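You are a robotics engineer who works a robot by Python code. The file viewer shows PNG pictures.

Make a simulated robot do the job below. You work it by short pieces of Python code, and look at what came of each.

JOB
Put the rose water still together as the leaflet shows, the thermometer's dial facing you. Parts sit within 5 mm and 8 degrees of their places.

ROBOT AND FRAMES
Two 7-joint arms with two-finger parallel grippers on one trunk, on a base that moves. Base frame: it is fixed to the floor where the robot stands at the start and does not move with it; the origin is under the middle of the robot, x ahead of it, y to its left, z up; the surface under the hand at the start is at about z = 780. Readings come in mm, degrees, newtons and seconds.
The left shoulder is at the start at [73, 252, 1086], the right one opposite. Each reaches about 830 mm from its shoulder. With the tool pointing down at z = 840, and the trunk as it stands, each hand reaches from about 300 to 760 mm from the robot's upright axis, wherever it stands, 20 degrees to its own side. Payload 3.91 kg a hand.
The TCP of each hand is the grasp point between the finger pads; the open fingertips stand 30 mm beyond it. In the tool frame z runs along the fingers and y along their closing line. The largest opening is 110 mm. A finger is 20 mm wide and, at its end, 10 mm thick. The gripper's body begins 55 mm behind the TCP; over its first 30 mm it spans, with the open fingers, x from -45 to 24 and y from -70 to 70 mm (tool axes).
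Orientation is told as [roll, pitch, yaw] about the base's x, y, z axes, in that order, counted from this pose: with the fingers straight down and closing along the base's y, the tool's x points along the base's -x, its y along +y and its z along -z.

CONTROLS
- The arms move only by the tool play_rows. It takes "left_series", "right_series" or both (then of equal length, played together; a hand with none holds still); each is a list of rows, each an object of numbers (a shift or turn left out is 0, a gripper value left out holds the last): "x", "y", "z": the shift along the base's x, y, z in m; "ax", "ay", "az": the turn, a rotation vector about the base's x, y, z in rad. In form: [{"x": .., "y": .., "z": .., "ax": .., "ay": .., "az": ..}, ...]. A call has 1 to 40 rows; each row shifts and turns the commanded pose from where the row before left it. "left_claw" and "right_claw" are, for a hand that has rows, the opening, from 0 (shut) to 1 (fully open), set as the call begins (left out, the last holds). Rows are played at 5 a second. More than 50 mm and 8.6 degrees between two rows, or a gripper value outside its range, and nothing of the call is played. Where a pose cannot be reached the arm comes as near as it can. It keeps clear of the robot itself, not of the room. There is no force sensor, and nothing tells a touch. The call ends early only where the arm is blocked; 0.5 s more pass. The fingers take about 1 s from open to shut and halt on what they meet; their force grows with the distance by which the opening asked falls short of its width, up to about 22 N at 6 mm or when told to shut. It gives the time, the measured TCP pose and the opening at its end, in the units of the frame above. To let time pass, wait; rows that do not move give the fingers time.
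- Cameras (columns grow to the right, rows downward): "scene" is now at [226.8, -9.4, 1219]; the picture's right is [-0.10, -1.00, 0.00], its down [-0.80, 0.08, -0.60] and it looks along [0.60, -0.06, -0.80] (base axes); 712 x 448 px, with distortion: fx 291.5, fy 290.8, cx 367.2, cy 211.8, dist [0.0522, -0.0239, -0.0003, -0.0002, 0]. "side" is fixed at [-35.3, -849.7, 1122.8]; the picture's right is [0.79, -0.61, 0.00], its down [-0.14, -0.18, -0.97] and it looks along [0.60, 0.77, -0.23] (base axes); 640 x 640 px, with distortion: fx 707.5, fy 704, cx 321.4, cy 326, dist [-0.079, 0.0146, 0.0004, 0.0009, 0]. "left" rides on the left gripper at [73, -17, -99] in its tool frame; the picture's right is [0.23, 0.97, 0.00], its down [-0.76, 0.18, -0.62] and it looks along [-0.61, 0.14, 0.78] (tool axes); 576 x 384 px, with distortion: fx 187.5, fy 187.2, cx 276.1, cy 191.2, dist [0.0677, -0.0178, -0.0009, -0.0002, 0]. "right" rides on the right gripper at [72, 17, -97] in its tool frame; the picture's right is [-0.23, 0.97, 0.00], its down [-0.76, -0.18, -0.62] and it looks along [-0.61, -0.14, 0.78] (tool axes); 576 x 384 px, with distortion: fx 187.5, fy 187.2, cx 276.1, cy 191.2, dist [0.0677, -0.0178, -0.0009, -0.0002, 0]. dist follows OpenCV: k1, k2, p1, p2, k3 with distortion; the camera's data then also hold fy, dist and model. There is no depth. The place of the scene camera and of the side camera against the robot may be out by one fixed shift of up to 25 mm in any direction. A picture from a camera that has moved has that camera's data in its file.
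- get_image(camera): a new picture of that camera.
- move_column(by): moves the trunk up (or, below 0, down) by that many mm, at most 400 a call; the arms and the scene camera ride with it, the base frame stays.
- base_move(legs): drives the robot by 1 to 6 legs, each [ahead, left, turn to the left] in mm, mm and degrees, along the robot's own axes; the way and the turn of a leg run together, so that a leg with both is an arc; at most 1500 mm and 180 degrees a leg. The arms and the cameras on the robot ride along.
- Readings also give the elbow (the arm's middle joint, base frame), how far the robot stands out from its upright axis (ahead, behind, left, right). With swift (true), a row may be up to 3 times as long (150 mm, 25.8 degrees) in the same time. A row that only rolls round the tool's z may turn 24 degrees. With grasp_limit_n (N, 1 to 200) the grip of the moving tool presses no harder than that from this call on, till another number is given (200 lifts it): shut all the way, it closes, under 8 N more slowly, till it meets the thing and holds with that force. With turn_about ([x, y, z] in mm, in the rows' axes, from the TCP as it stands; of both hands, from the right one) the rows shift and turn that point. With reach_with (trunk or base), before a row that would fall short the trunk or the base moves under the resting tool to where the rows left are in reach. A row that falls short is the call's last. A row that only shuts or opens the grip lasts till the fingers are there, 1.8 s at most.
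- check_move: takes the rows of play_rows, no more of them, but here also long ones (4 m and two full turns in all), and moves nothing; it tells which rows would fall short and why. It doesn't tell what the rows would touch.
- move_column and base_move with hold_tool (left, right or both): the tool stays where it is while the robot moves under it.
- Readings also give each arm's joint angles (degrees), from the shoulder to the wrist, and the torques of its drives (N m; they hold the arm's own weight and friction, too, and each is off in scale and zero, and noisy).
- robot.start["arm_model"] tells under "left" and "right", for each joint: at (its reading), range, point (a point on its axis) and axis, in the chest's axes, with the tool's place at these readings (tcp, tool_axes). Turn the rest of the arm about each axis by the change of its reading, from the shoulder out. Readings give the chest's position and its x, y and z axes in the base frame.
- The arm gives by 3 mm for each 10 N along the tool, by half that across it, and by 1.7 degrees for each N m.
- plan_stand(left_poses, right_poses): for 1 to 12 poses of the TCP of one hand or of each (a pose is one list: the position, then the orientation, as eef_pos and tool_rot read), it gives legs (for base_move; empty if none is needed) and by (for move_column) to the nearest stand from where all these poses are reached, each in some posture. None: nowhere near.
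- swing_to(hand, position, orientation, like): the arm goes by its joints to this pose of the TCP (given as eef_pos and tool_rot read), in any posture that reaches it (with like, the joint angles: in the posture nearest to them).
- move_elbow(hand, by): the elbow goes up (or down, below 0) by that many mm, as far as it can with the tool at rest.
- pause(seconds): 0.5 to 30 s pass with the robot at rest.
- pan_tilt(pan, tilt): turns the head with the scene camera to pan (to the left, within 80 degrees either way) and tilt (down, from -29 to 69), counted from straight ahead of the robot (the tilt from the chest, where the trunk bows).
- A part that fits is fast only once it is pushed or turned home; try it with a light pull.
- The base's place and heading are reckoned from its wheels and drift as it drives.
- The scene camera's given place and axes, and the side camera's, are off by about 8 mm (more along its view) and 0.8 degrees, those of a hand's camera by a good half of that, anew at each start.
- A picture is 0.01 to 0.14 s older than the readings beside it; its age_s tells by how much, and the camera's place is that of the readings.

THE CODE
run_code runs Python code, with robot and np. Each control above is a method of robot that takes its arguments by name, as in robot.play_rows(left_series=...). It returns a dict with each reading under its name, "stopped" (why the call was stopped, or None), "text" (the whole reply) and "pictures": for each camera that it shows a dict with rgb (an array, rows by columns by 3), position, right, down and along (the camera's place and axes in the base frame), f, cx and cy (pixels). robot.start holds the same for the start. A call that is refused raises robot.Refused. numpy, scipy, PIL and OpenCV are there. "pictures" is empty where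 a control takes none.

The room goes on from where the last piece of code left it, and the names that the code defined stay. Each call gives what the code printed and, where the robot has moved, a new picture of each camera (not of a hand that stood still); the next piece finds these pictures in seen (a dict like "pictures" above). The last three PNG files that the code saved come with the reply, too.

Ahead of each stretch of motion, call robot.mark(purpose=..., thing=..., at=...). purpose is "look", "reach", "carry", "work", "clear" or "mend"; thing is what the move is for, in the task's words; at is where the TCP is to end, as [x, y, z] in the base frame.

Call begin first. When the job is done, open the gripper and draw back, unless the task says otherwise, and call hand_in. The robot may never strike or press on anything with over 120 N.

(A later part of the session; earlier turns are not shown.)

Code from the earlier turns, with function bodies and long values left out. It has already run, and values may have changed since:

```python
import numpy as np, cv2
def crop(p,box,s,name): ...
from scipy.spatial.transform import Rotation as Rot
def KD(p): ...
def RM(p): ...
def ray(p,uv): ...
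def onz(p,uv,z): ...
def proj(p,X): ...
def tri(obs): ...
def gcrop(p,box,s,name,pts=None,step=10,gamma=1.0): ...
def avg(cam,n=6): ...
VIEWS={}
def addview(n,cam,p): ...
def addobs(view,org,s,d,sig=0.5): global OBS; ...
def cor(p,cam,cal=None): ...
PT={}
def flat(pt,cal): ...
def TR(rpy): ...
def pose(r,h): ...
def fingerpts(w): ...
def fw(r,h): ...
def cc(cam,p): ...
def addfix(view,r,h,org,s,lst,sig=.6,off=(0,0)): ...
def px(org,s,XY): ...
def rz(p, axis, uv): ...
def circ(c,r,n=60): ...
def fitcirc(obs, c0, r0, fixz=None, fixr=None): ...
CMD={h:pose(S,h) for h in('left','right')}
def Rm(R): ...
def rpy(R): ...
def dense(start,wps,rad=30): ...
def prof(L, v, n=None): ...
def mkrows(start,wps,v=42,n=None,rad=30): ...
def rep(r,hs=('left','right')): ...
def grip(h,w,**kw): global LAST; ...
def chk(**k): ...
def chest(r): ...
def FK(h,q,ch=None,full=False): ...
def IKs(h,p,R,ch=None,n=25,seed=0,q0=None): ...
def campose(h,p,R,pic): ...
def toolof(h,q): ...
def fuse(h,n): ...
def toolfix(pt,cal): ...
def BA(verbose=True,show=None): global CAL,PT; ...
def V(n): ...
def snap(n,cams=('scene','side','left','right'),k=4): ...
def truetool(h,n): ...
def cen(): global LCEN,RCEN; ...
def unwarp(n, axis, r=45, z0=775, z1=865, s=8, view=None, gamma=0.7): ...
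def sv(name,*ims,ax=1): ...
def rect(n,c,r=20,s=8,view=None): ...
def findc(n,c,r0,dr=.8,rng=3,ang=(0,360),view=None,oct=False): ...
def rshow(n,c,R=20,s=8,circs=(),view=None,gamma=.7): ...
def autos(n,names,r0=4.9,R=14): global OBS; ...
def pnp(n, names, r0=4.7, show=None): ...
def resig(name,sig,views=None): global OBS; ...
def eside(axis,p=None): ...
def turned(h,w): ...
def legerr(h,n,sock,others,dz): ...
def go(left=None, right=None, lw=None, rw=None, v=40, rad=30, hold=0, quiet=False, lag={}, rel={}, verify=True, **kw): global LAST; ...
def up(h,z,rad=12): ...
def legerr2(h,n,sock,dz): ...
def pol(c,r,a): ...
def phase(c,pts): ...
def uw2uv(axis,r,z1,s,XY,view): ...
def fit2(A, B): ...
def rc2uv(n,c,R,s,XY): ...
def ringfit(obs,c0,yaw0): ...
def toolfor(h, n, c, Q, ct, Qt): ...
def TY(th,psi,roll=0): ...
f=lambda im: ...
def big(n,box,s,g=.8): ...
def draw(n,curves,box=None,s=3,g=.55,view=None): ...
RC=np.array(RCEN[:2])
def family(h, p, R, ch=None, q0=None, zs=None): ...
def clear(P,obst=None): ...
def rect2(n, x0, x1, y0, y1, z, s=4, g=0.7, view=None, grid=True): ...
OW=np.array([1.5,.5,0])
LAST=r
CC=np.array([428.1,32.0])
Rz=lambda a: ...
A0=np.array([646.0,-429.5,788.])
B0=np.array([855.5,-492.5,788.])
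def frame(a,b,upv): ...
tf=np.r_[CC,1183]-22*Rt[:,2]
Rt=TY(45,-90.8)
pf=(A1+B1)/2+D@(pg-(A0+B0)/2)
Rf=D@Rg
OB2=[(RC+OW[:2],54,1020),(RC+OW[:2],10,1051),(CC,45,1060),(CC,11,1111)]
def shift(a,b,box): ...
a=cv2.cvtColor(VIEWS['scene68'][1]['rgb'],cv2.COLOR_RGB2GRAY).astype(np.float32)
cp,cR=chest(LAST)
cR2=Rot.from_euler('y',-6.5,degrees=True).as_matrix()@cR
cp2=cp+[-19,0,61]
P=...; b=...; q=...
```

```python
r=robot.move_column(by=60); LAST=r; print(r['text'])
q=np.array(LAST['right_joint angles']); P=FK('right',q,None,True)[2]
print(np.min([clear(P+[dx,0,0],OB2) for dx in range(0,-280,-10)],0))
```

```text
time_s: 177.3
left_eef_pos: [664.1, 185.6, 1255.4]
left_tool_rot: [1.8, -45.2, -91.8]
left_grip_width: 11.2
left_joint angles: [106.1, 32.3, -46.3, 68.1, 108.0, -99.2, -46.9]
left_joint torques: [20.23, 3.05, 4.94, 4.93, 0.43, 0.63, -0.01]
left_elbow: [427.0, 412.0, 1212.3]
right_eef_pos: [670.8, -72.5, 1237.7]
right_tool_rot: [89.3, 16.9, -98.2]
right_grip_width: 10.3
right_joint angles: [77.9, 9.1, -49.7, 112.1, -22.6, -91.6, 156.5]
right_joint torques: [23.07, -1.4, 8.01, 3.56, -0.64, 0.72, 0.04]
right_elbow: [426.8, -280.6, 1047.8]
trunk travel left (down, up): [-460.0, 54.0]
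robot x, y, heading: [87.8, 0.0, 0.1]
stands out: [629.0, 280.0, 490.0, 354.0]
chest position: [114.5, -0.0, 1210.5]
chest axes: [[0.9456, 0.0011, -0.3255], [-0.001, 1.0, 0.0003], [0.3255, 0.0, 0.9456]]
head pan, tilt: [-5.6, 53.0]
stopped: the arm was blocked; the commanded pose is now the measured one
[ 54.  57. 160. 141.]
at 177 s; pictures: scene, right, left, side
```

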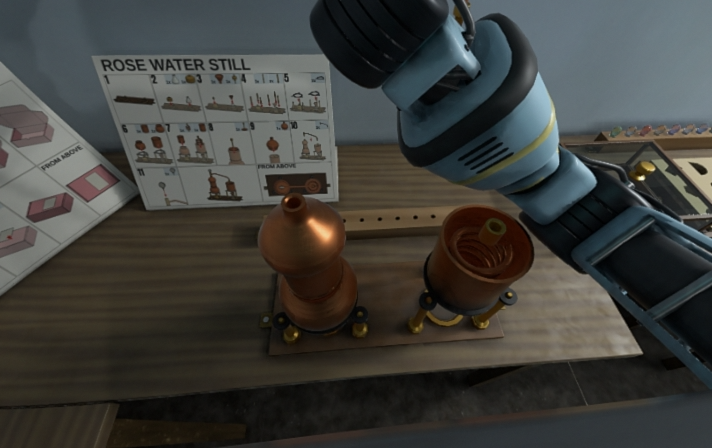

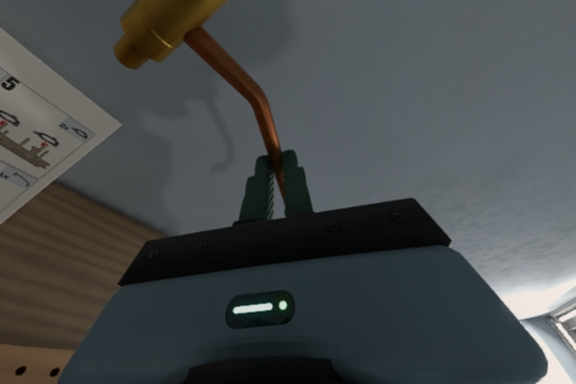

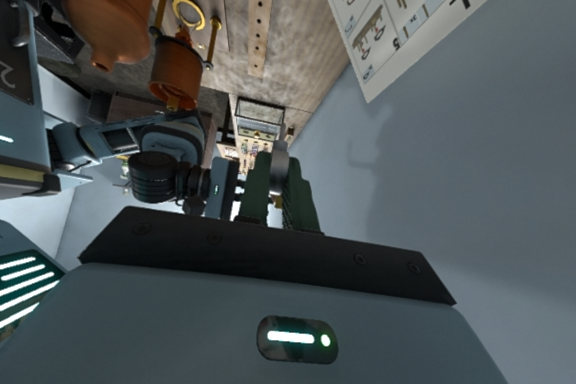

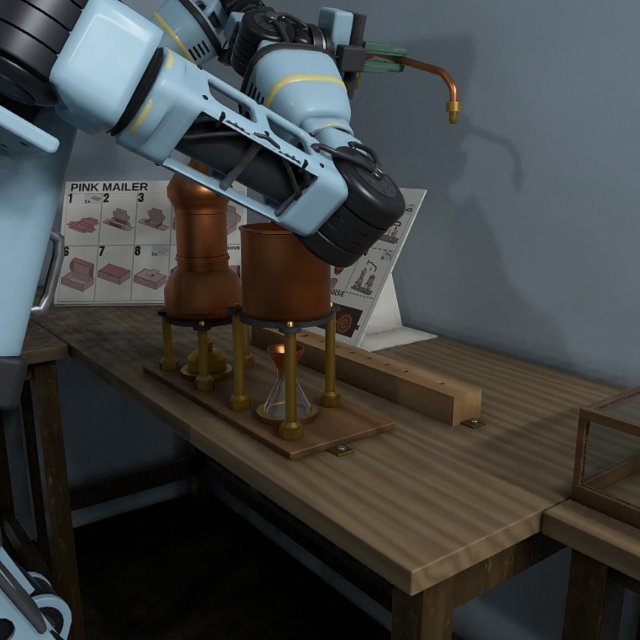

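```python
for h in CMD: CMD[h]=pose(LAST,h)
snap(72)
a=cv2.cvtColor(VIEWS['side68'][1]['rgb'],cv2.COLOR_RGB2GRAY).astype(np.float32);b=cv2.cvtColor(VIEWS['side72'][1]['rgb'],cv2.COLOR_RGB2GRAY).astype(np.float32)
print(shift(a,b,(235,280,340,335)),shift(a,b,(232,225,262,300)),shift(a,b,(255,335,345,445)))
sv('a.png',big('side68',(220,180,350,450),3.5),big('side72',(220,180,350,450),3.5))
sv('b.png',big('scene72',(400,160,620,350),5,.55))
sv('c.png',big('left72',(120,20,240,180),6,.55))
print(P.round())
```

```text
(0.937, array([ 0., -0.], dtype=float32)) (0.508, array([0.1, 3.7], dtype=float32)) (0.978, array([-0.,  0.], dtype=float32))
[[ 134. -182. 1204.]
 [ 134. -252. 1204.]
 [ 218. -268. 1153.]
 [ 428. -282. 1049.]
 [ 465. -203. 1104.]
 [ 483.  -45. 1239.]
 [ 538.  -53. 1239.]]
at 177 s; pictures: a.png, b.png, c.png
```

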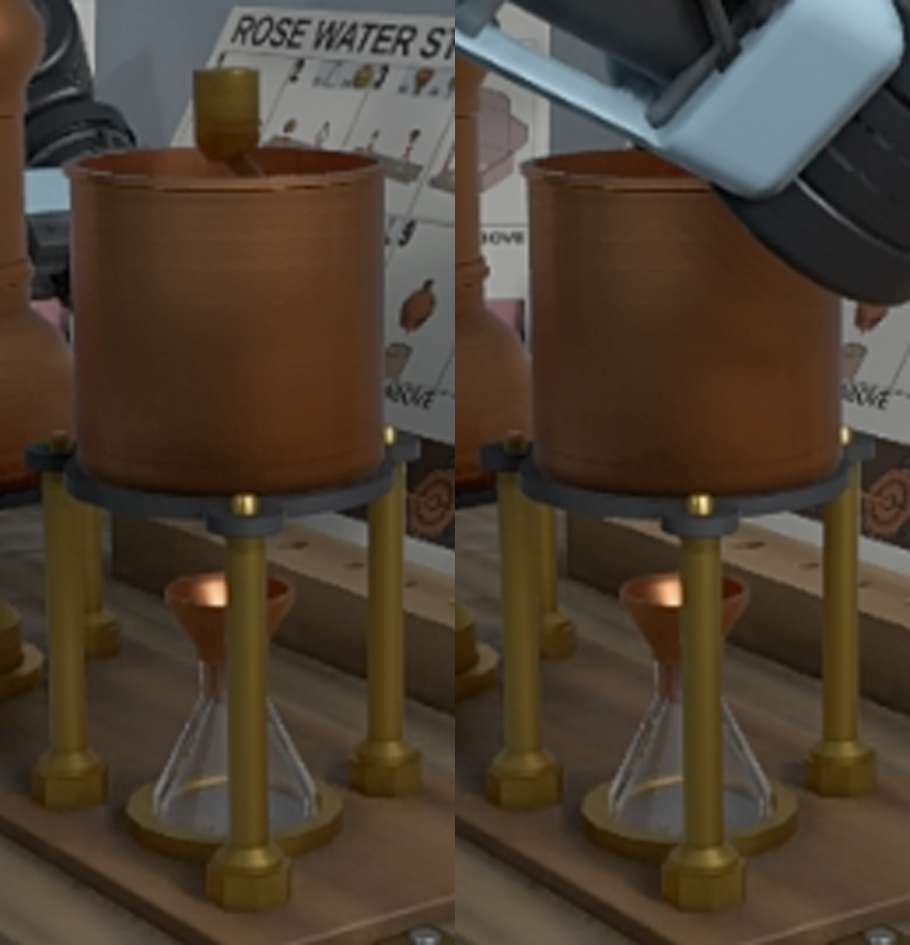

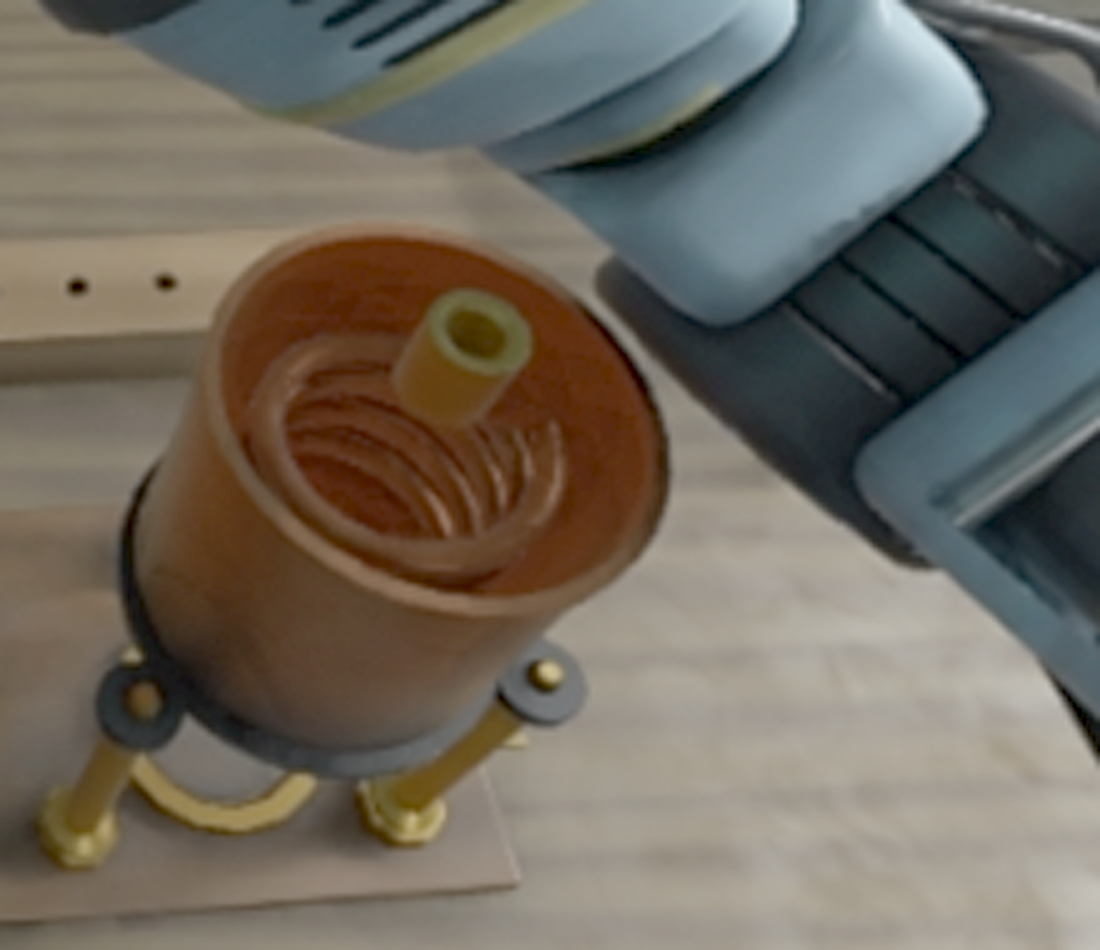

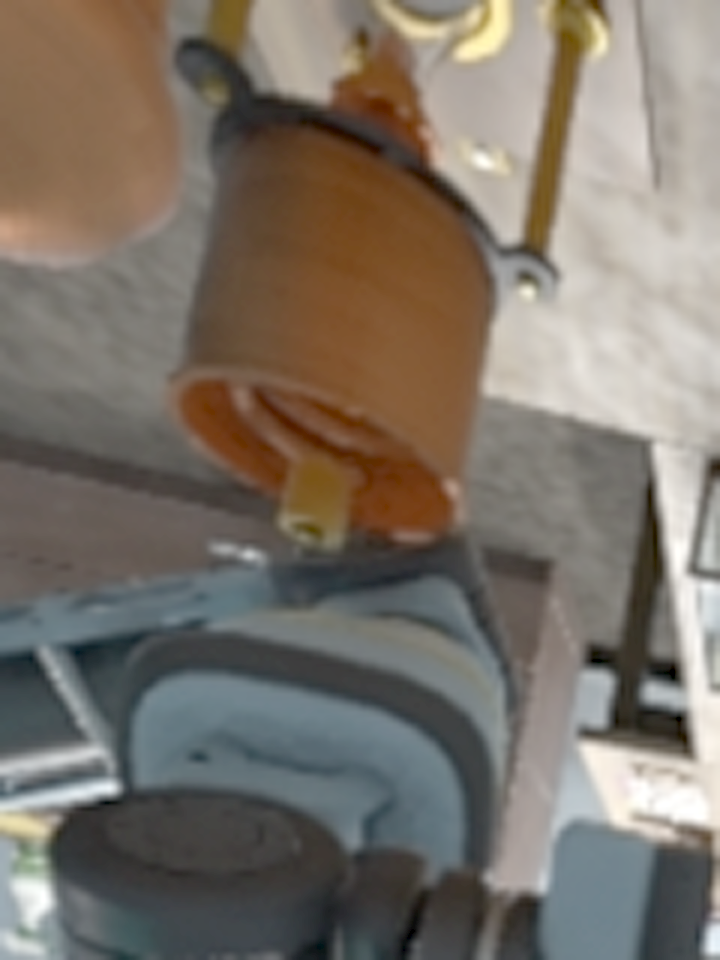

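```python
path=np.vstack([np.linspace([0,0,0],[-5,-55,0],6),np.linspace([-5,-55,0],[-250,-55,0],12)[1:]])
for d in path: print(d.round(),clear(P+d,OB2))
cp,cR=chest(LAST)
for b in ([-250,-55,0],[-250,0,0]):
  print('final',b)
  for z in (0,40):
    for q,P_,e in family('right',pf+[0,0,z],Rf,ch=(cp+b,cR),zs=(960,1000,1050)): print(q.round(),P_[3].round(),round(e,1),clear(P_,OB2))
  for q,P_,e in family('left',tf+[0,0,35],Rt,ch=(cp+b,cR),zs=(1200,1260)): print('  L',q.round(),P_[3].round(),round(e,1))
# left hand and thermometer riding past the tower
print(CMD['left'][0]+path[-1], CMD['right'][0]+path[-1])
```

```text
[0. 0. 0.] [ 54.  59. 163. 149.]
[ -1. -11.   0.] [ 61.  66. 170. 156.]
[ -2. -22.   0.] [ 68.  73. 177. 162.]
[ -3. -33.   0.] [ 75.  80. 184. 169.]
[ -4. -44.   0.] [ 81.  86. 191. 176.]
[ -5. -55.   0.] [ 88.  93. 198. 183.]
[-27. -55.   0.] [ 88.  92. 195. 178.]
[-50. -55.   0.] [ 91.  94. 194. 176.]
[-72. -55.   0.] [ 97. 101. 195. 177.]
[-94. -55.   0.] [105. 111. 198. 180.]
[-116.  -55.    0.] [115. 124. 203. 186.]
[-139.  -55.    0.] [127. 139. 209. 194.]
[-161.  -55.    0.] [140. 156. 217. 204.]
[-183.  -55.    0.] [156. 174. 226. 215.]
[-205.  -55.    0.] [172. 193. 237. 228.]
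[-228.  -55.    0.] [189. 212. 249. 243.]
[-250.  -55.    0.] [207. 231. 261. 258.]
final [-250, -55, 0]
[ 58.  -2. -50. 107. -43. -82. 156.] [ 109. -270.  960.] 0.0 [207. 244. 197. 217.]
[ 69.   5. -61. 107. -35. -90. 167.] [ 148. -308. 1000.] 0.0 [195. 231. 197. 217.]
[ 74.   7. -66. 107. -31. -93. 172.] [ 163. -321. 1021.] 0.0 [191. 226. 197. 217.]
[ 56. -11. -42. 108. -45. -78. 145.] [  97. -225.  960.] 0.0 [222. 256. 216. 225.]
[ 68.   0. -54. 108. -35. -90. 158.] [ 147. -284. 1000.] 0.0 [202. 237. 216. 225.]
[ 79.   7. -65. 108. -26. -97. 170.] [ 180. -319. 1050.] 0.0 [196. 226. 216. 225.]
  L [104.  22. -46.  65. 102. -96. -44.] [ 201.  302. 1200.] 0.0
  L [118.  29. -75.  65. 124. -82. -49.] [ 183.  333. 1260.] 0.0
final [-250, 0, 0]
[ 59.   7. -49. 114. -37. -82. 157.] [ 111. -271.  960.] 0.0 [207. 243. 197. 217.]
[ 68.  14. -59. 114. -30. -89. 167.] [ 143. -307. 1000.] 0.0 [197. 233. 197. 217.]
[ 73.  16. -64. 114. -27. -92. 172.] [ 155. -319. 1020.] 0.0 [194. 229. 197. 217.]
[ 58.   0. -42. 115. -37. -82. 147.] [ 111. -234.  960.] 0.0 [216. 251. 216. 225.]
[ 68.  10. -52. 115. -30. -90. 159.] [ 147. -283. 1000.] 0.0 [202. 237. 216. 225.]
[ 79.  16. -63. 115. -22. -95. 171.] [ 173. -318. 1050.] 0.0 [200. 230. 216. 225.]
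  L [105.  15. -45.  64.  97. -94. -41.] [ 211.  319. 1200.] 0.0
  L [118.  22. -74.  64. 121. -79. -46.] [ 197.  353. 1260.] 0.0
[ 414.1  130.6 1255.4] [ 420.8 -127.5 1237.7]
at 177 s; pictures: none, as the robot has not moved
```

```python
robot.mark(purpose='mend',thing='swan-neck pipe',at=list(CMD['right'][0]+[-250,-25,0]))
r=robot.base_move(legs=[[-5,-55,0],[-245,30,0]]); LAST=r; print(r['text'])
for h in CMD: CMD[h]=pose(LAST,h)
snap(73)
a=cv2.cvtColor(VIEWS['side68'][1]['rgb'],cv2.COLOR_RGB2GRAY).astype(np.float32);b=cv2.cvtColor(VIEWS['side73'][1]['rgb'],cv2.COLOR_RGB2GRAY).astype(np.float32)
print(shift(a,b,(235,235,340,335)),shift(a,b,(270,194,300,230)))
sv('a.png',big('side68',(150,130,350,450),3),big('side73',(150,130,350,450),3))
```

```text
time_s: 180.4
left_eef_pos: [411.8, 161.2, 1253.1]
left_tool_rot: [1.5, -45.2, -91.6]
left_grip_width: 11.2
left_joint angles: [106.1, 32.3, -46.3, 68.1, 108.1, -99.2, -46.8]
left_joint torques: [20.56, 3.4, 4.93, 4.37, 0.53, 0.44, -0.1]
left_elbow: [176.5, 388.2, 1211.8]
right_eef_pos: [419.5, -96.2, 1236.6]
right_tool_rot: [89.3, 16.9, -98.3]
right_grip_width: 10.3
right_joint angles: [77.9, 9.1, -49.7, 112.1, -22.6, -91.6, 156.5]
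right_joint torques: [23.04, -1.44, 7.92, 3.12, -0.72, 0.68, 0.02]
right_elbow: [175.2, -306.6, 1047.6]
trunk travel left (down, up): [-460.0, 54.0]
robot x, y, heading: [-163.0, -28.2, -0.1]
stands out: [629.0, 280.0, 490.0, 354.0]
chest position: [-136.3, -24.6, 1210.2]
chest axes: [[0.9455, -0.0003, -0.3255], [0.0002, 1.0, -0.0001], [0.3255, 0.0, 0.9455]]
head pan, tilt: [-5.6, 53.0]
(0.779, array([0.5, 0.1], dtype=float32)) (0.924, array([ 0.6, -0.2], dtype=float32))
at 180 s; pictures: scene, right, left, side, a.png
```

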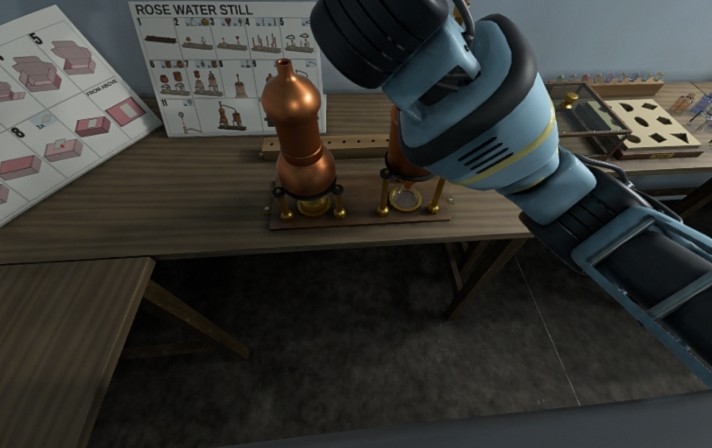

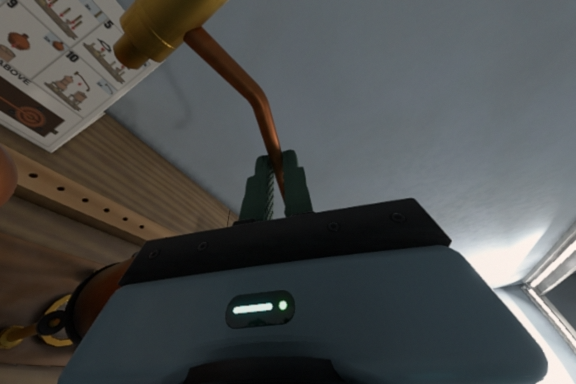

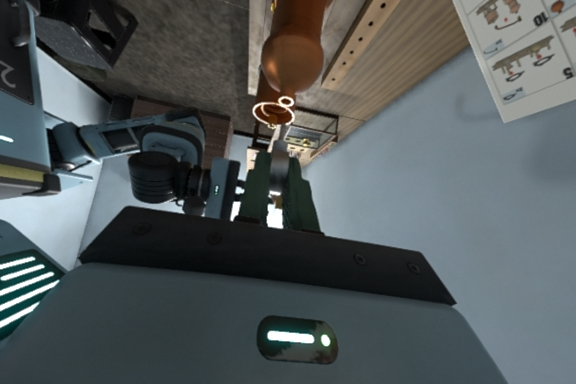

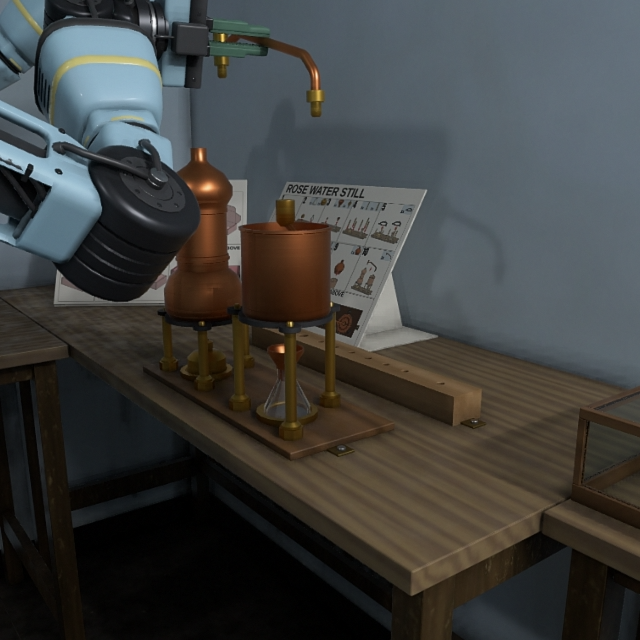

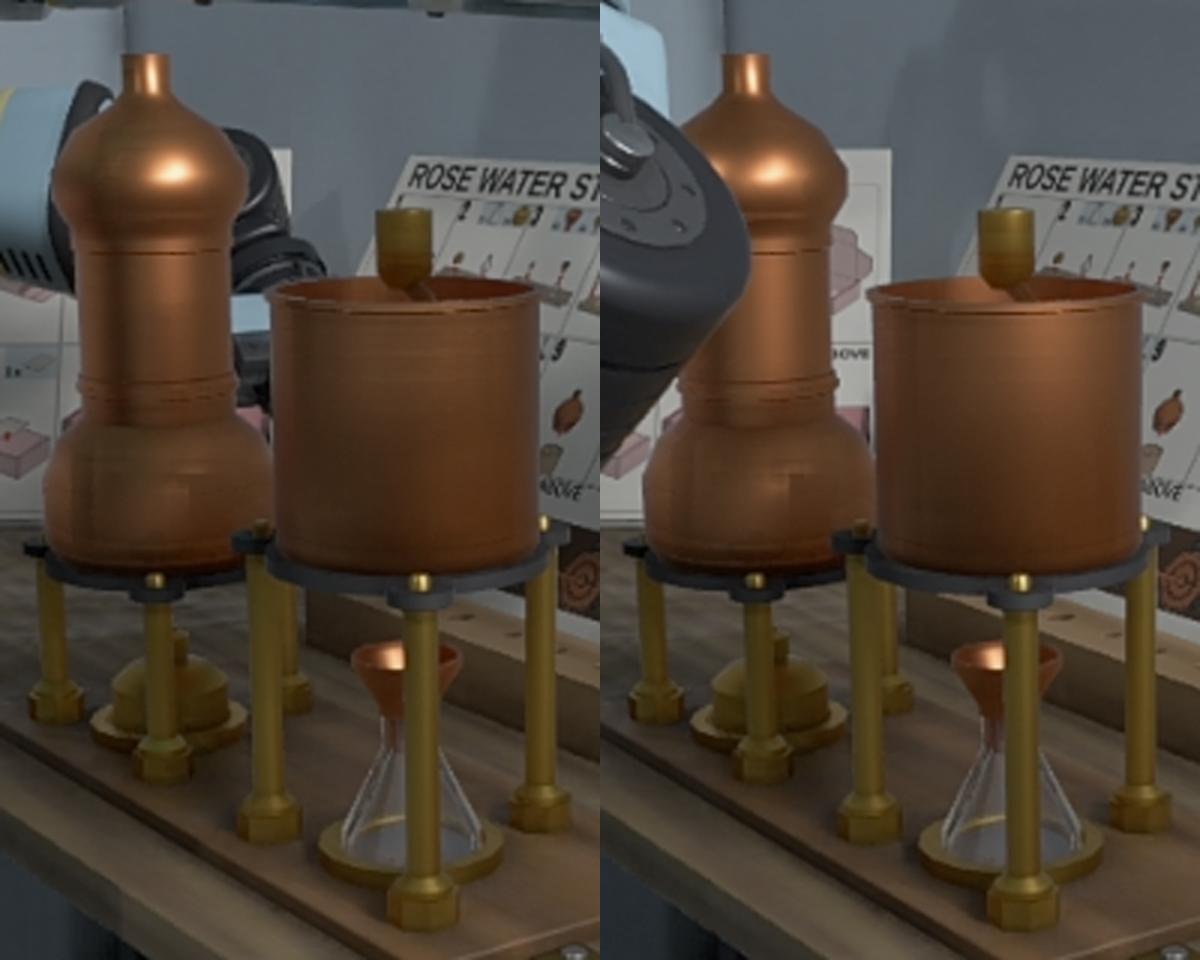

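```python
s0=V('side0')
sv('a.png',*[unwarp(n,RC,70,895,1060,5,view=s0) for n in ('side56','side73')])
def G(n): return cv2.cvtColor(VIEWS[n][1]['rgb'],cv2.COLOR_RGB2GRAY).astype(np.float32)
for n in ('side57','side61','side65','side68','side71','side72','side73'):
    o=[]
    for box in ((270,194,300,222),(322,230,338,300),(280,316,300,336),(325,300,343,325),(236,222,250,232)):
        try:o.append(shift(G('side56'),G(n),box))
        except Exception as e:o.append((0,np.zeros(2)))
    print(n,' | '.join('%.2f %.2f %.2f'%(c,*d) for c,d in o))
```

```text
side57 0.96 0.06 -0.08 | 0.98 -0.03 -0.03 | 1.00 -0.01 0.00 | 1.00 0.02 -0.00 | 0.99 0.05 0.01
side61 0.98 0.07 -0.05 | 0.99 -0.03 -0.02 | 1.00 -0.02 0.01 | 1.00 0.03 -0.02 | 1.00 0.09 -0.01
side65 0.97 0.09 -0.09 | 0.98 0.01 0.00 | 0.97 -0.03 -0.00 | 0.94 0.02 -0.17 | 1.00 0.09 -0.02
side68 0.97 0.03 -0.01 | 0.94 -0.14 -0.05 | 0.99 -0.01 0.01 | 0.90 0.02 -0.16 | 0.00 0.00 0.00
side71 0.00 0.00 0.00 | 0.78 -0.16 0.10 | 1.00 -0.05 -0.02 | 1.00 0.02 -0.02 | 0.99 0.21 -0.05
side72 0.00 0.00 0.00 | 0.00 0.00 0.00 | 1.00 -0.09 0.01 | 0.99 0.15 0.03 | 0.98 0.56 0.04
side73 0.98 0.54 -0.06 | 0.92 0.33 -0.08 | 1.00 0.01 -0.00 | 0.99 0.13 0.05 | 0.97 0.54 -0.01
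at 180 s; pictures: a.png
```

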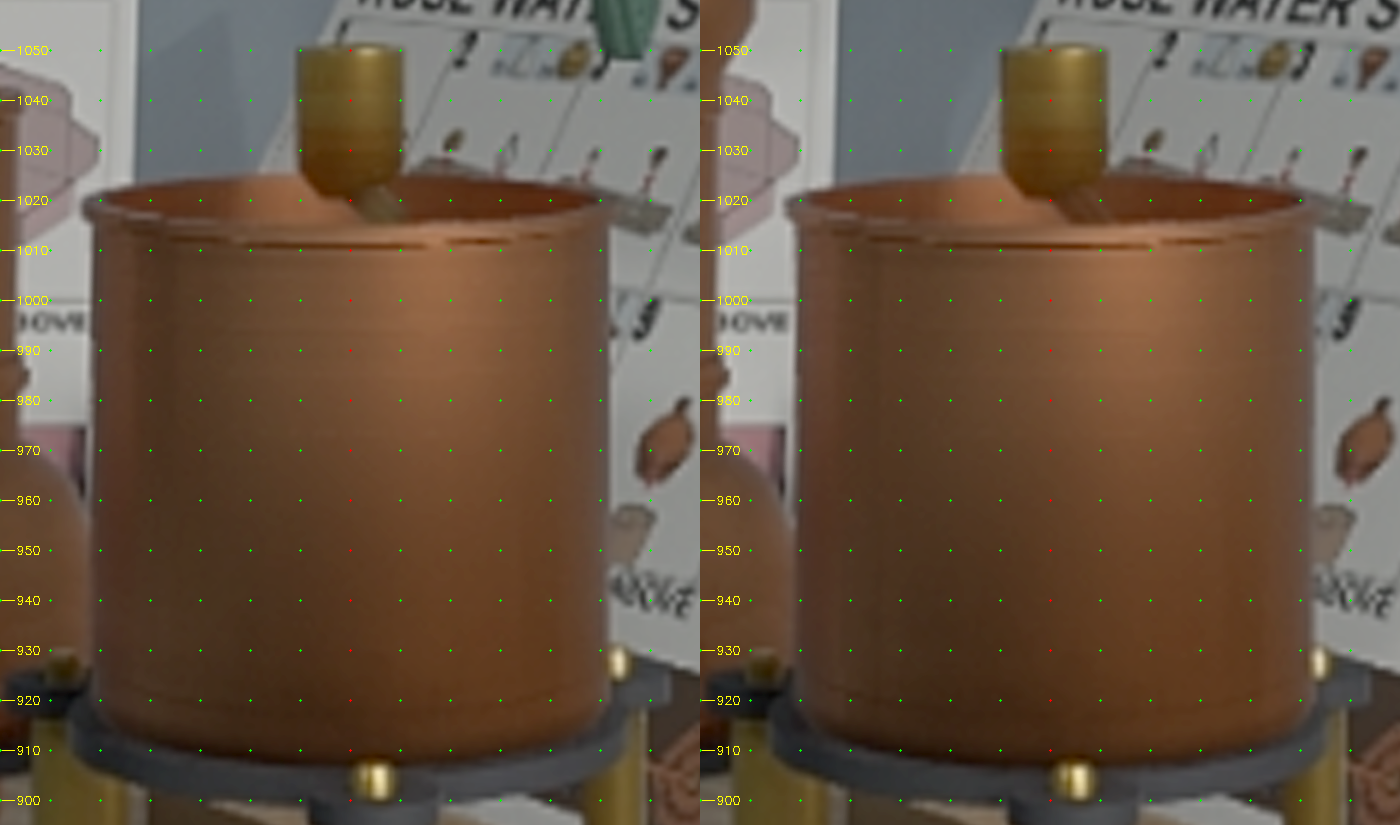

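```python
c=np.r_[RC+OW[:2],1005]
sv('a.png',*[rshow(n,c,55,4,gamma=.6) for n in ('scene57','scene71','scene72')])
# re-register
ims=[]
for n in ('scene56','scene73'):
    ims.append(np.hstack([rshow(n,PT[k],20,6) for k in ('scL','bNR','bNL','rNL')]+[rshow(n,np.r_[PT['s1'][:2],816],20,6)]))
sv('b.png',*ims,ax=0)
sv('c.png',unwarp('left73',CC,50,1020,1130,5),unwarp('scene73',CC,50,1020,1130,5))
```

```text
at 180 s; pictures: a.png, b.png, c.png
```

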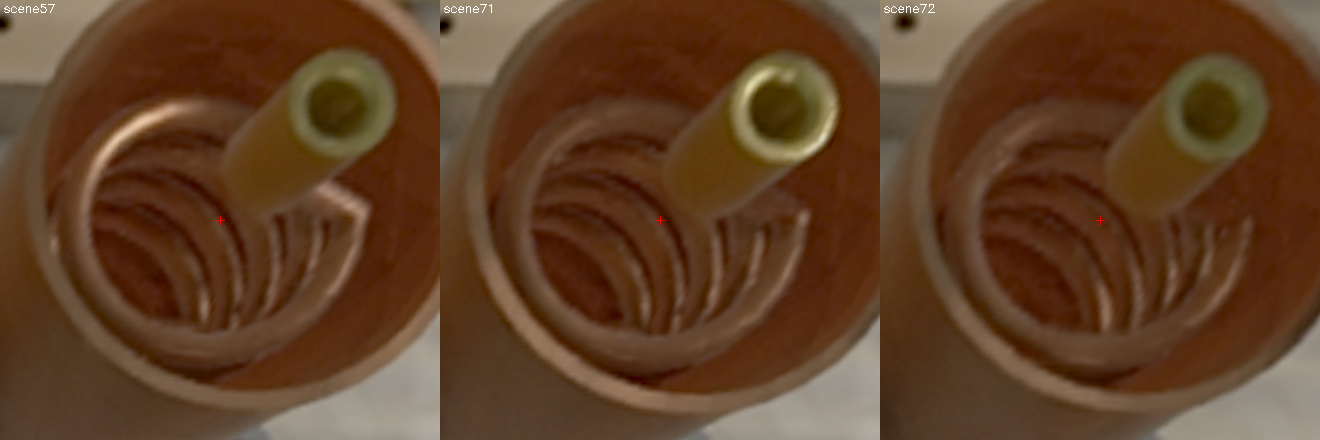

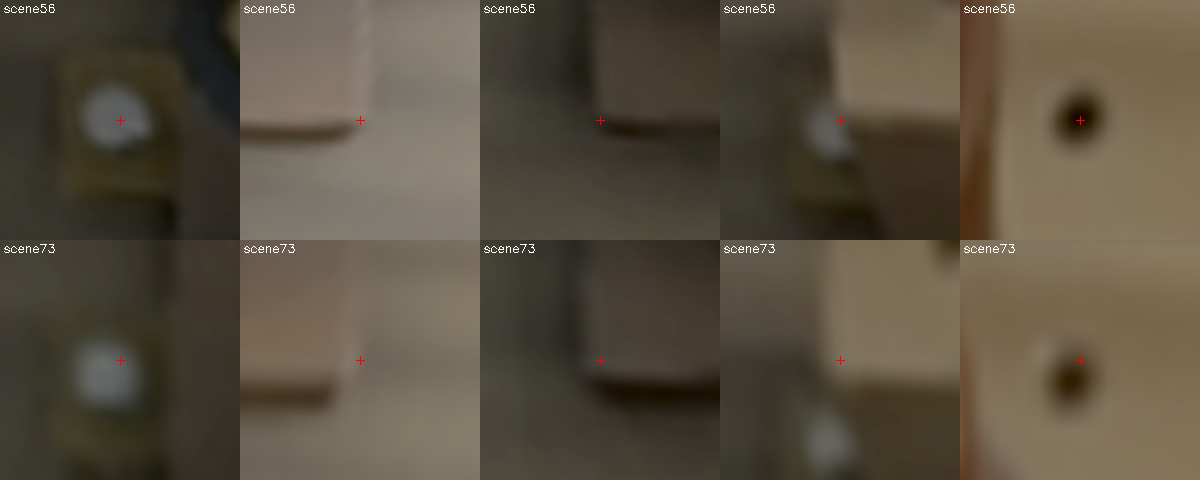

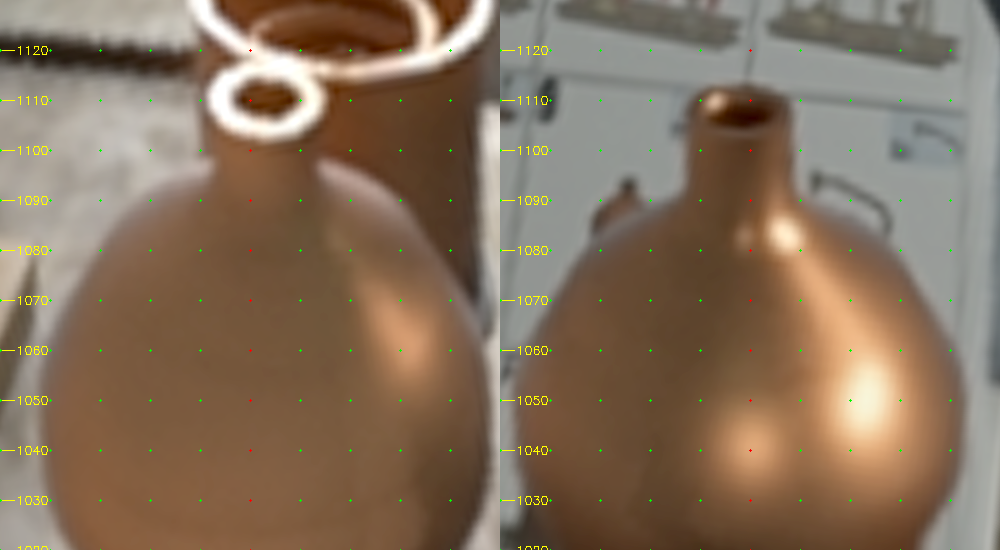

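```python
OW2=np.array([-1.9,2.2,0]); NK=np.array([424.7,33.7]); SK=np.array([421.6,-176.4])
pt67,Rt67=truetool('right',67)
At=Rt67.T@(A0+[0.3,0,0]-pt67); Bt=Rt67.T@(B0-pt67); Ut=Rt67.T@np.array([0,1.,0])
pt,Rn=truetool('right',73); An=pt+Rn@At; Bn=pt+Rn@Bt
print(An,Bn,Rn@Ut)
sv('a.png',unwarp('side73',An-OW2,30,An[2]-10,An[2]+50,7,view=s0),unwarp('side73',Bn-OW2,30,Bn[2]-10,Bn[2]+50,7,view=s0))
A1=np.r_[NK,1094.5];B1=np.r_[SK,1034.5]
Rf=frame(A1,B1,[0,0,1.])@frame(At,Bt,Ut).T; pf=(A1+B1)/2-Rf@((At+Bt)/2)
print(pf,rpy(Rf),Rf@Ut)
print(chk(right=[(pf+[0,0,55],Rf,15),(pf+[0,0,25],Rf),(pf+[0,0,-5],Rf)]))
```

```text
[ 449.5    0.4 1201.4] [ 445.8 -209.5 1141. ] [-0.  0.  1.]
[ 397.3  -63.2 1130.8] [ 87.8  16.6 -98.1] [0. 0. 1.]
5 rows: every row is in reach
at 180 s; pictures: scene, side, a.png
```

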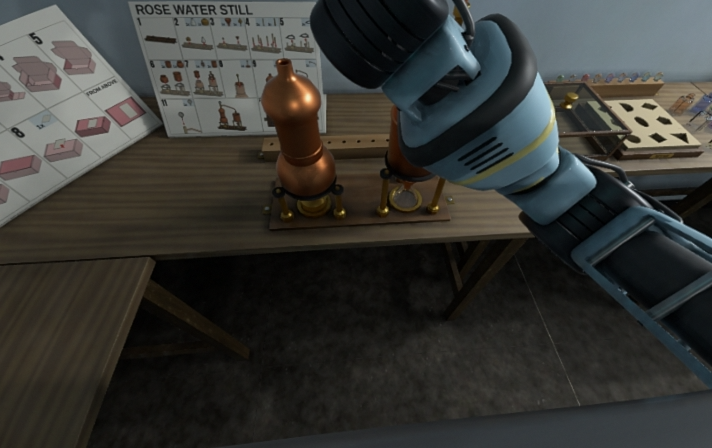

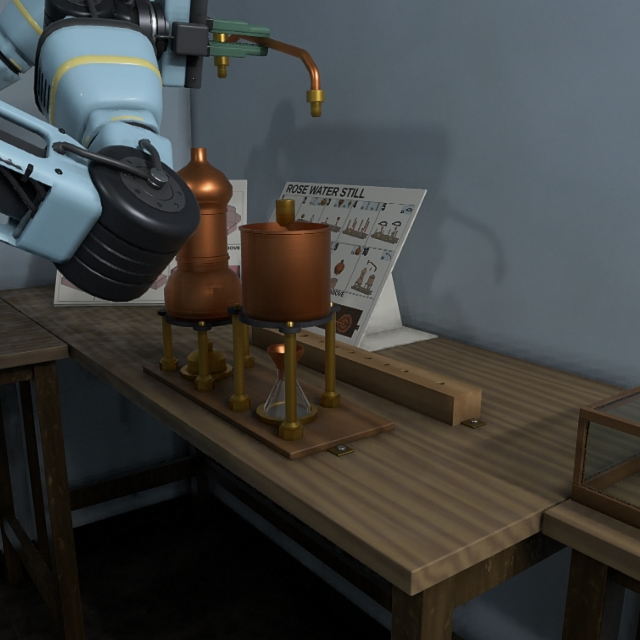

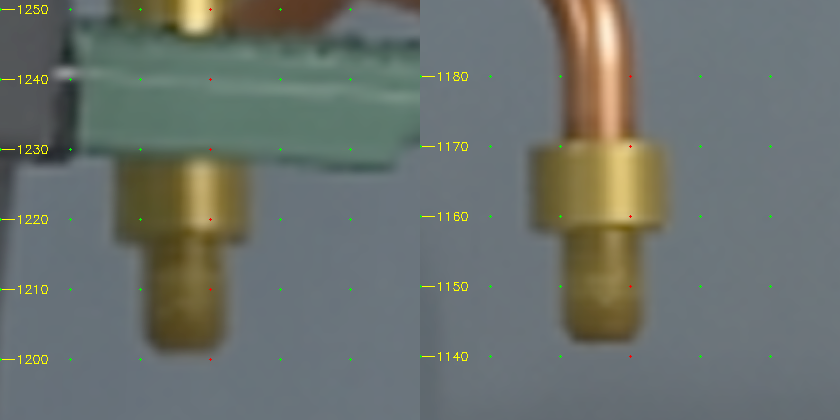

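```python
pf=pf+[2.5,-1.0,0]
robot.mark(purpose='carry',thing='swan-neck pipe',at=list(pf))
r=go(right=[(pf+[0,0,55],Rf,15),(pf+[0,0,23],Rf)],v=24,hold=1)
print(r['right_elbow'],r['right_joint torques'])
snap(74)
sv('a.png',unwarp('side74',NK-OW2[:2],25,1090,1150,8,view=s0),unwarp('side74',SK-OW2[:2],25,1030,1090,8,view=s0),unwarp('right74',NK,25,1090,1150,8),unwarp('left74',NK,25,1090,1150,8))
print(eside(NK,V('right74')),eside(NK,V('left74')),eside(NK,s0),eside(SK,s0))
```

```text
right pos [ 398.9  -63.3 1153.8] rot [ 87.8  16.3 -98.2] w 10.3 | err [-0.9  0.9  0. ] [-0.3  0.  -0.1] | q [ 62.   2. -49. 112. -37. -85. 154.]
[122.3, -266.2, 974.1] [19.94, -3.02, 5.39, 5.4, -0.7, 0.71, 0.15]
[ 0.1 -1. ] [-1.  -0.1] [ 0.9 -0.5] [ 0.8 -0.6]
at 182 s; pictures: scene, right, side, a.png
```

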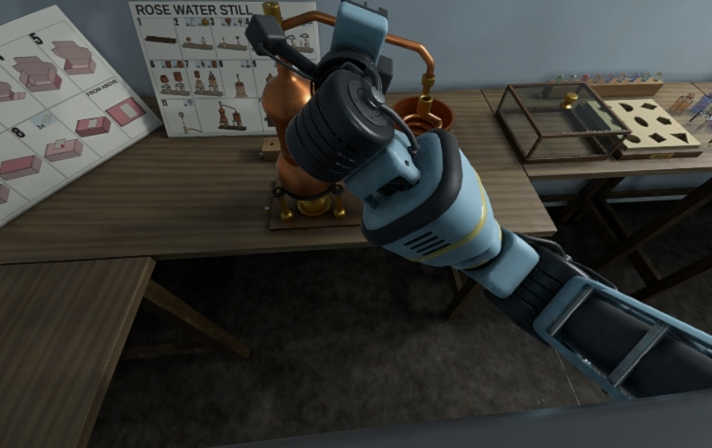

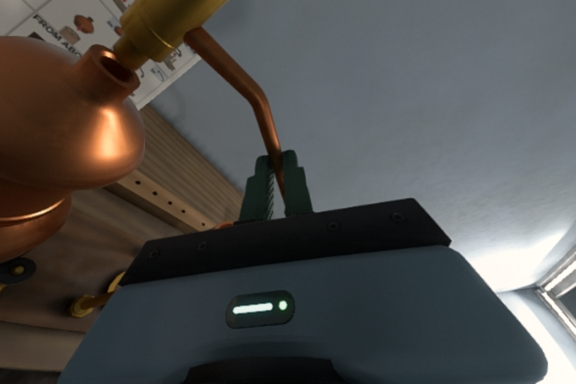

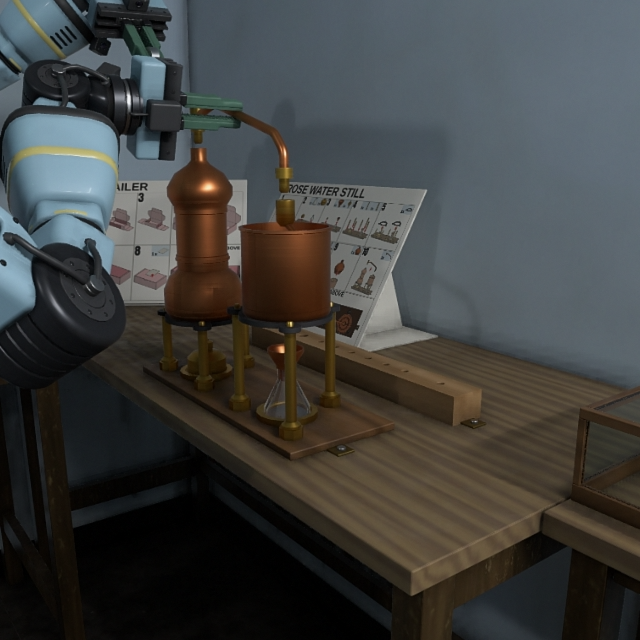

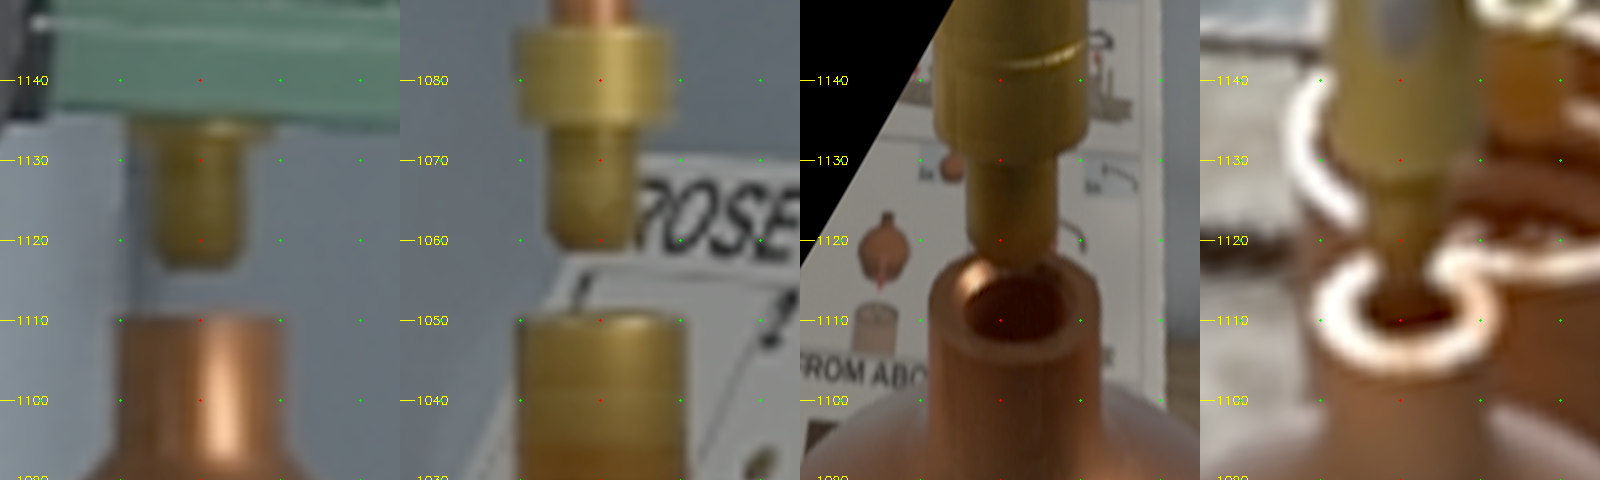

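```python
sv('a.png',unwarp('scene74',SK,25,1025,1095,8),unwarp('side74',SK-OW2[:2],25,1025,1095,8,view=s0))
print(eside(SK,V('scene74')).tolist(),eside(SK,s0).tolist())
```

```text
[-0.3133064739397957, -0.9496520696483591] [0.8243732717983197, -0.5660465605800762]
at 182 s; pictures: a.png
```

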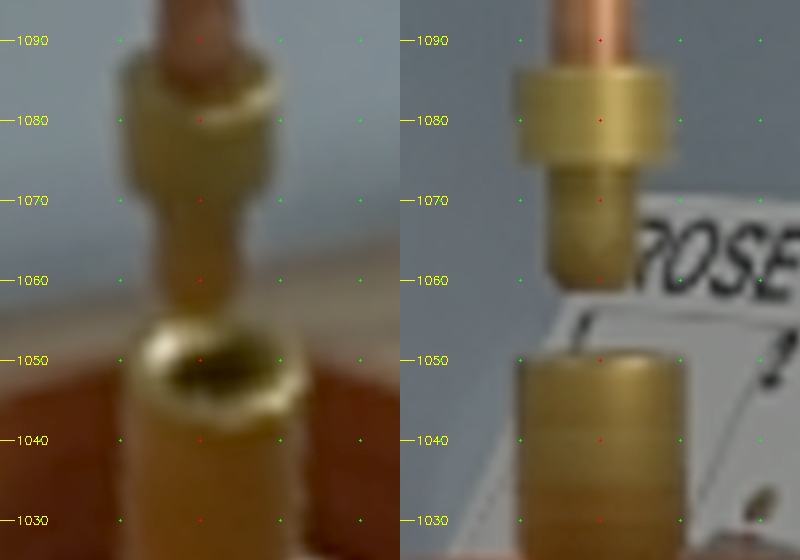

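```python
ims=[]
for n in ('scene68','scene71','scene72'):
    a_,ra=findc(n,np.r_[CC,1110.5],10.4,dr=.5,rng=3); b_,rb=findc(n,np.r_[RC+OW[:2],1050.5],10.4,dr=.5,rng=4)
    print(n,a_,b_,round(ra,1),round(rb,1),(b_-a_).round(1))
    ims.append(np.hstack([rshow(n,np.r_[CC,1110.5],16,8,[(np.r_[CC,1110.5],10.4)]),rshow(n,np.r_[RC+OW[:2],1050.5],16,8,[(np.r_[RC+OW[:2],1050.5],10.4)]),rshow(n,PT['RC']*[1,1,0]+OW+[0,0,921],16,8),rshow(n,PT['RB']*[1,1,0]+OW+[0,0,921],16,8)]))
sv('a.png',*ims,ax=0)
sv('b.png',unwarp('scene74',SK,70,890,1095,4),big('scene74',(400,50,460,140),9)[:820])
```

```text
scene68 [ 430.5   30.6 1110.5] [ 424.7 -177.4 1050.5] 9.9 10.9 [  -5.8 -207.9  -60. ]
scene71 [ 431.4   33.8 1110.5] [ 423.8 -178.3 1050.5] 10.3 10.4 [  -7.5 -212.1  -60. ]
scene72 [ 427.9   32.  1110.5] [ 426.1 -181.  1050.5] 10.9 9.9 [  -1.8 -212.9  -60. ]
at 182 s; pictures: a.png, b.png
```

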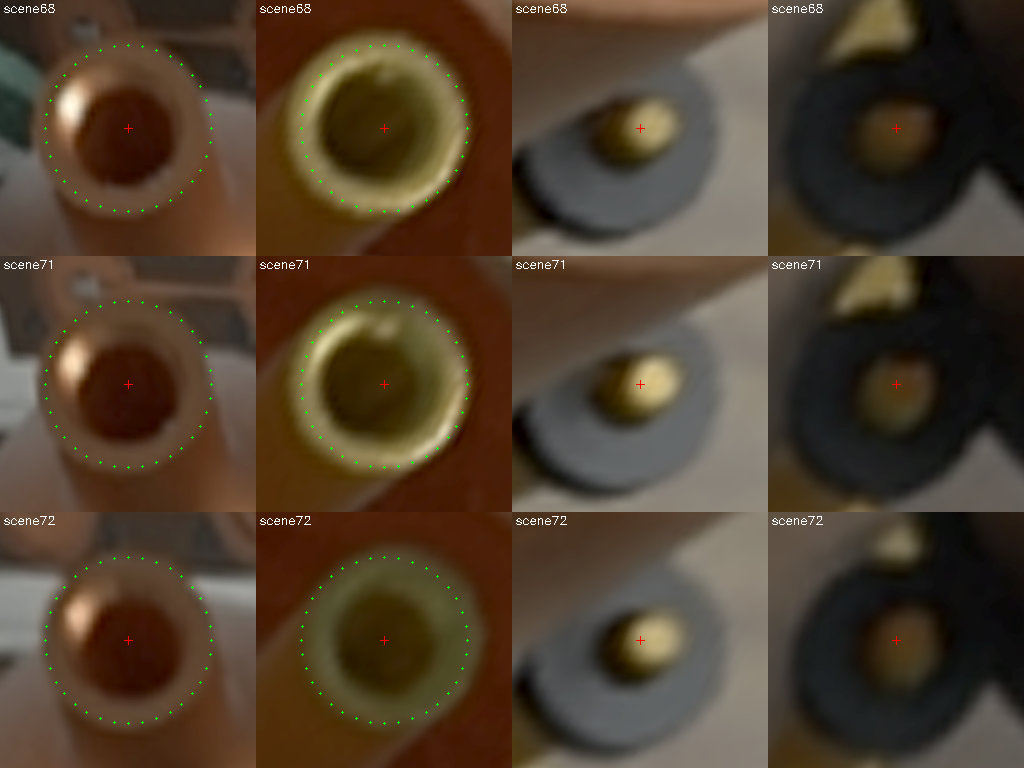

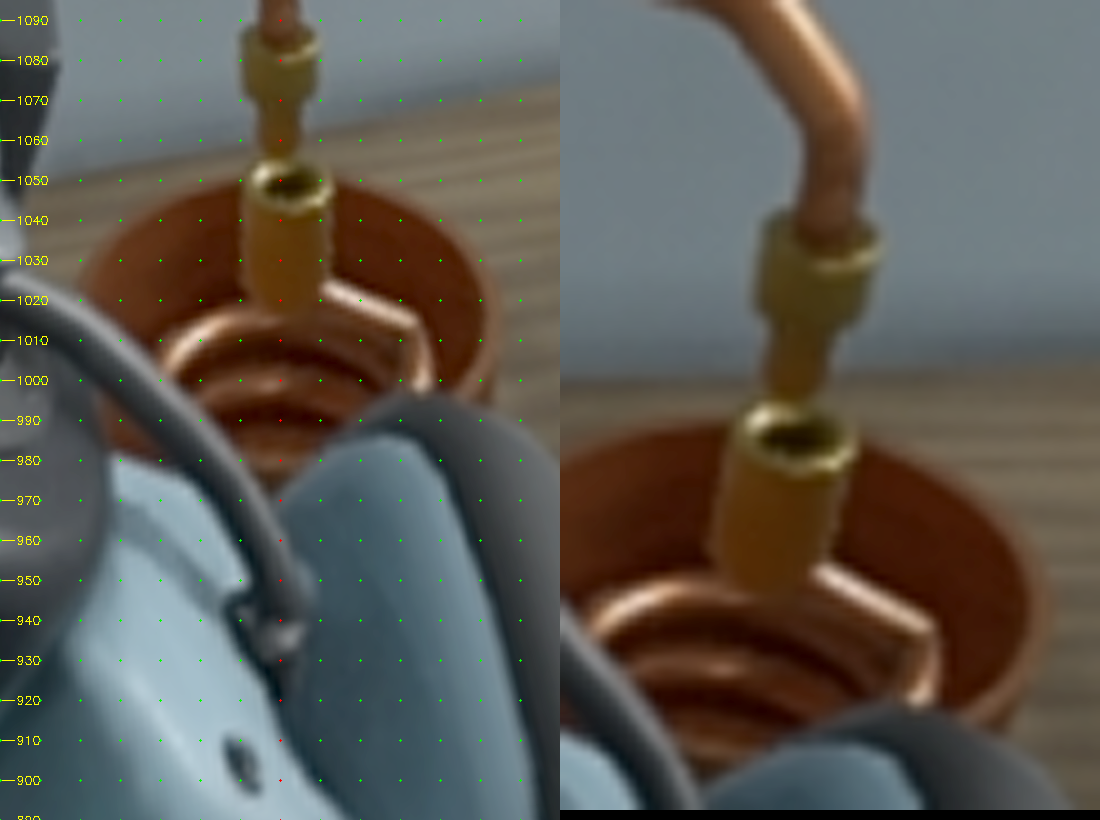

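```python
piv=np.array([424.7,32.2,1116.3]); dR=Rot.from_euler('x',.55,degrees=True).as_matrix()
p0=piv+dR@(CMD['right'][0]-piv)+[-.1,-1.4,0]; R1=dR@CMD['right'][1]
r=go(right=[(p0+[0,0,-2],R1,1.5),(p0+[0,0,-13],R1)],v=4,hold=1)
print(r['right_joint torques'])
snap(75)
def pipeview(n):
    n=str(n); sv('a.png',unwarp('side'+n,NK-OW2[:2],25,1085,1145,8,view=s0),unwarp('side'+n,SK-OW2[:2],25,1025,1085,8,view=s0),unwarp('right'+n,NK,25,1085,1145,8),unwarp('scene'+n,SK,25,1025,1085,8))
pipeview(75)
```

```text
right pos [ 399.2  -65.3 1139.5] rot [ 87.6  16.7 -98.2] w 10.3 | err [-0.5  0.6 -0.3] [-0.4  0.2 -0. ] | q [ 58.   1. -48. 112. -39. -82. 154.]
[20.29, -3.73, 5.54, 6.03, -0.61, 0.6, 0.01]
at 184 s; pictures: scene, right, side, a.png
```

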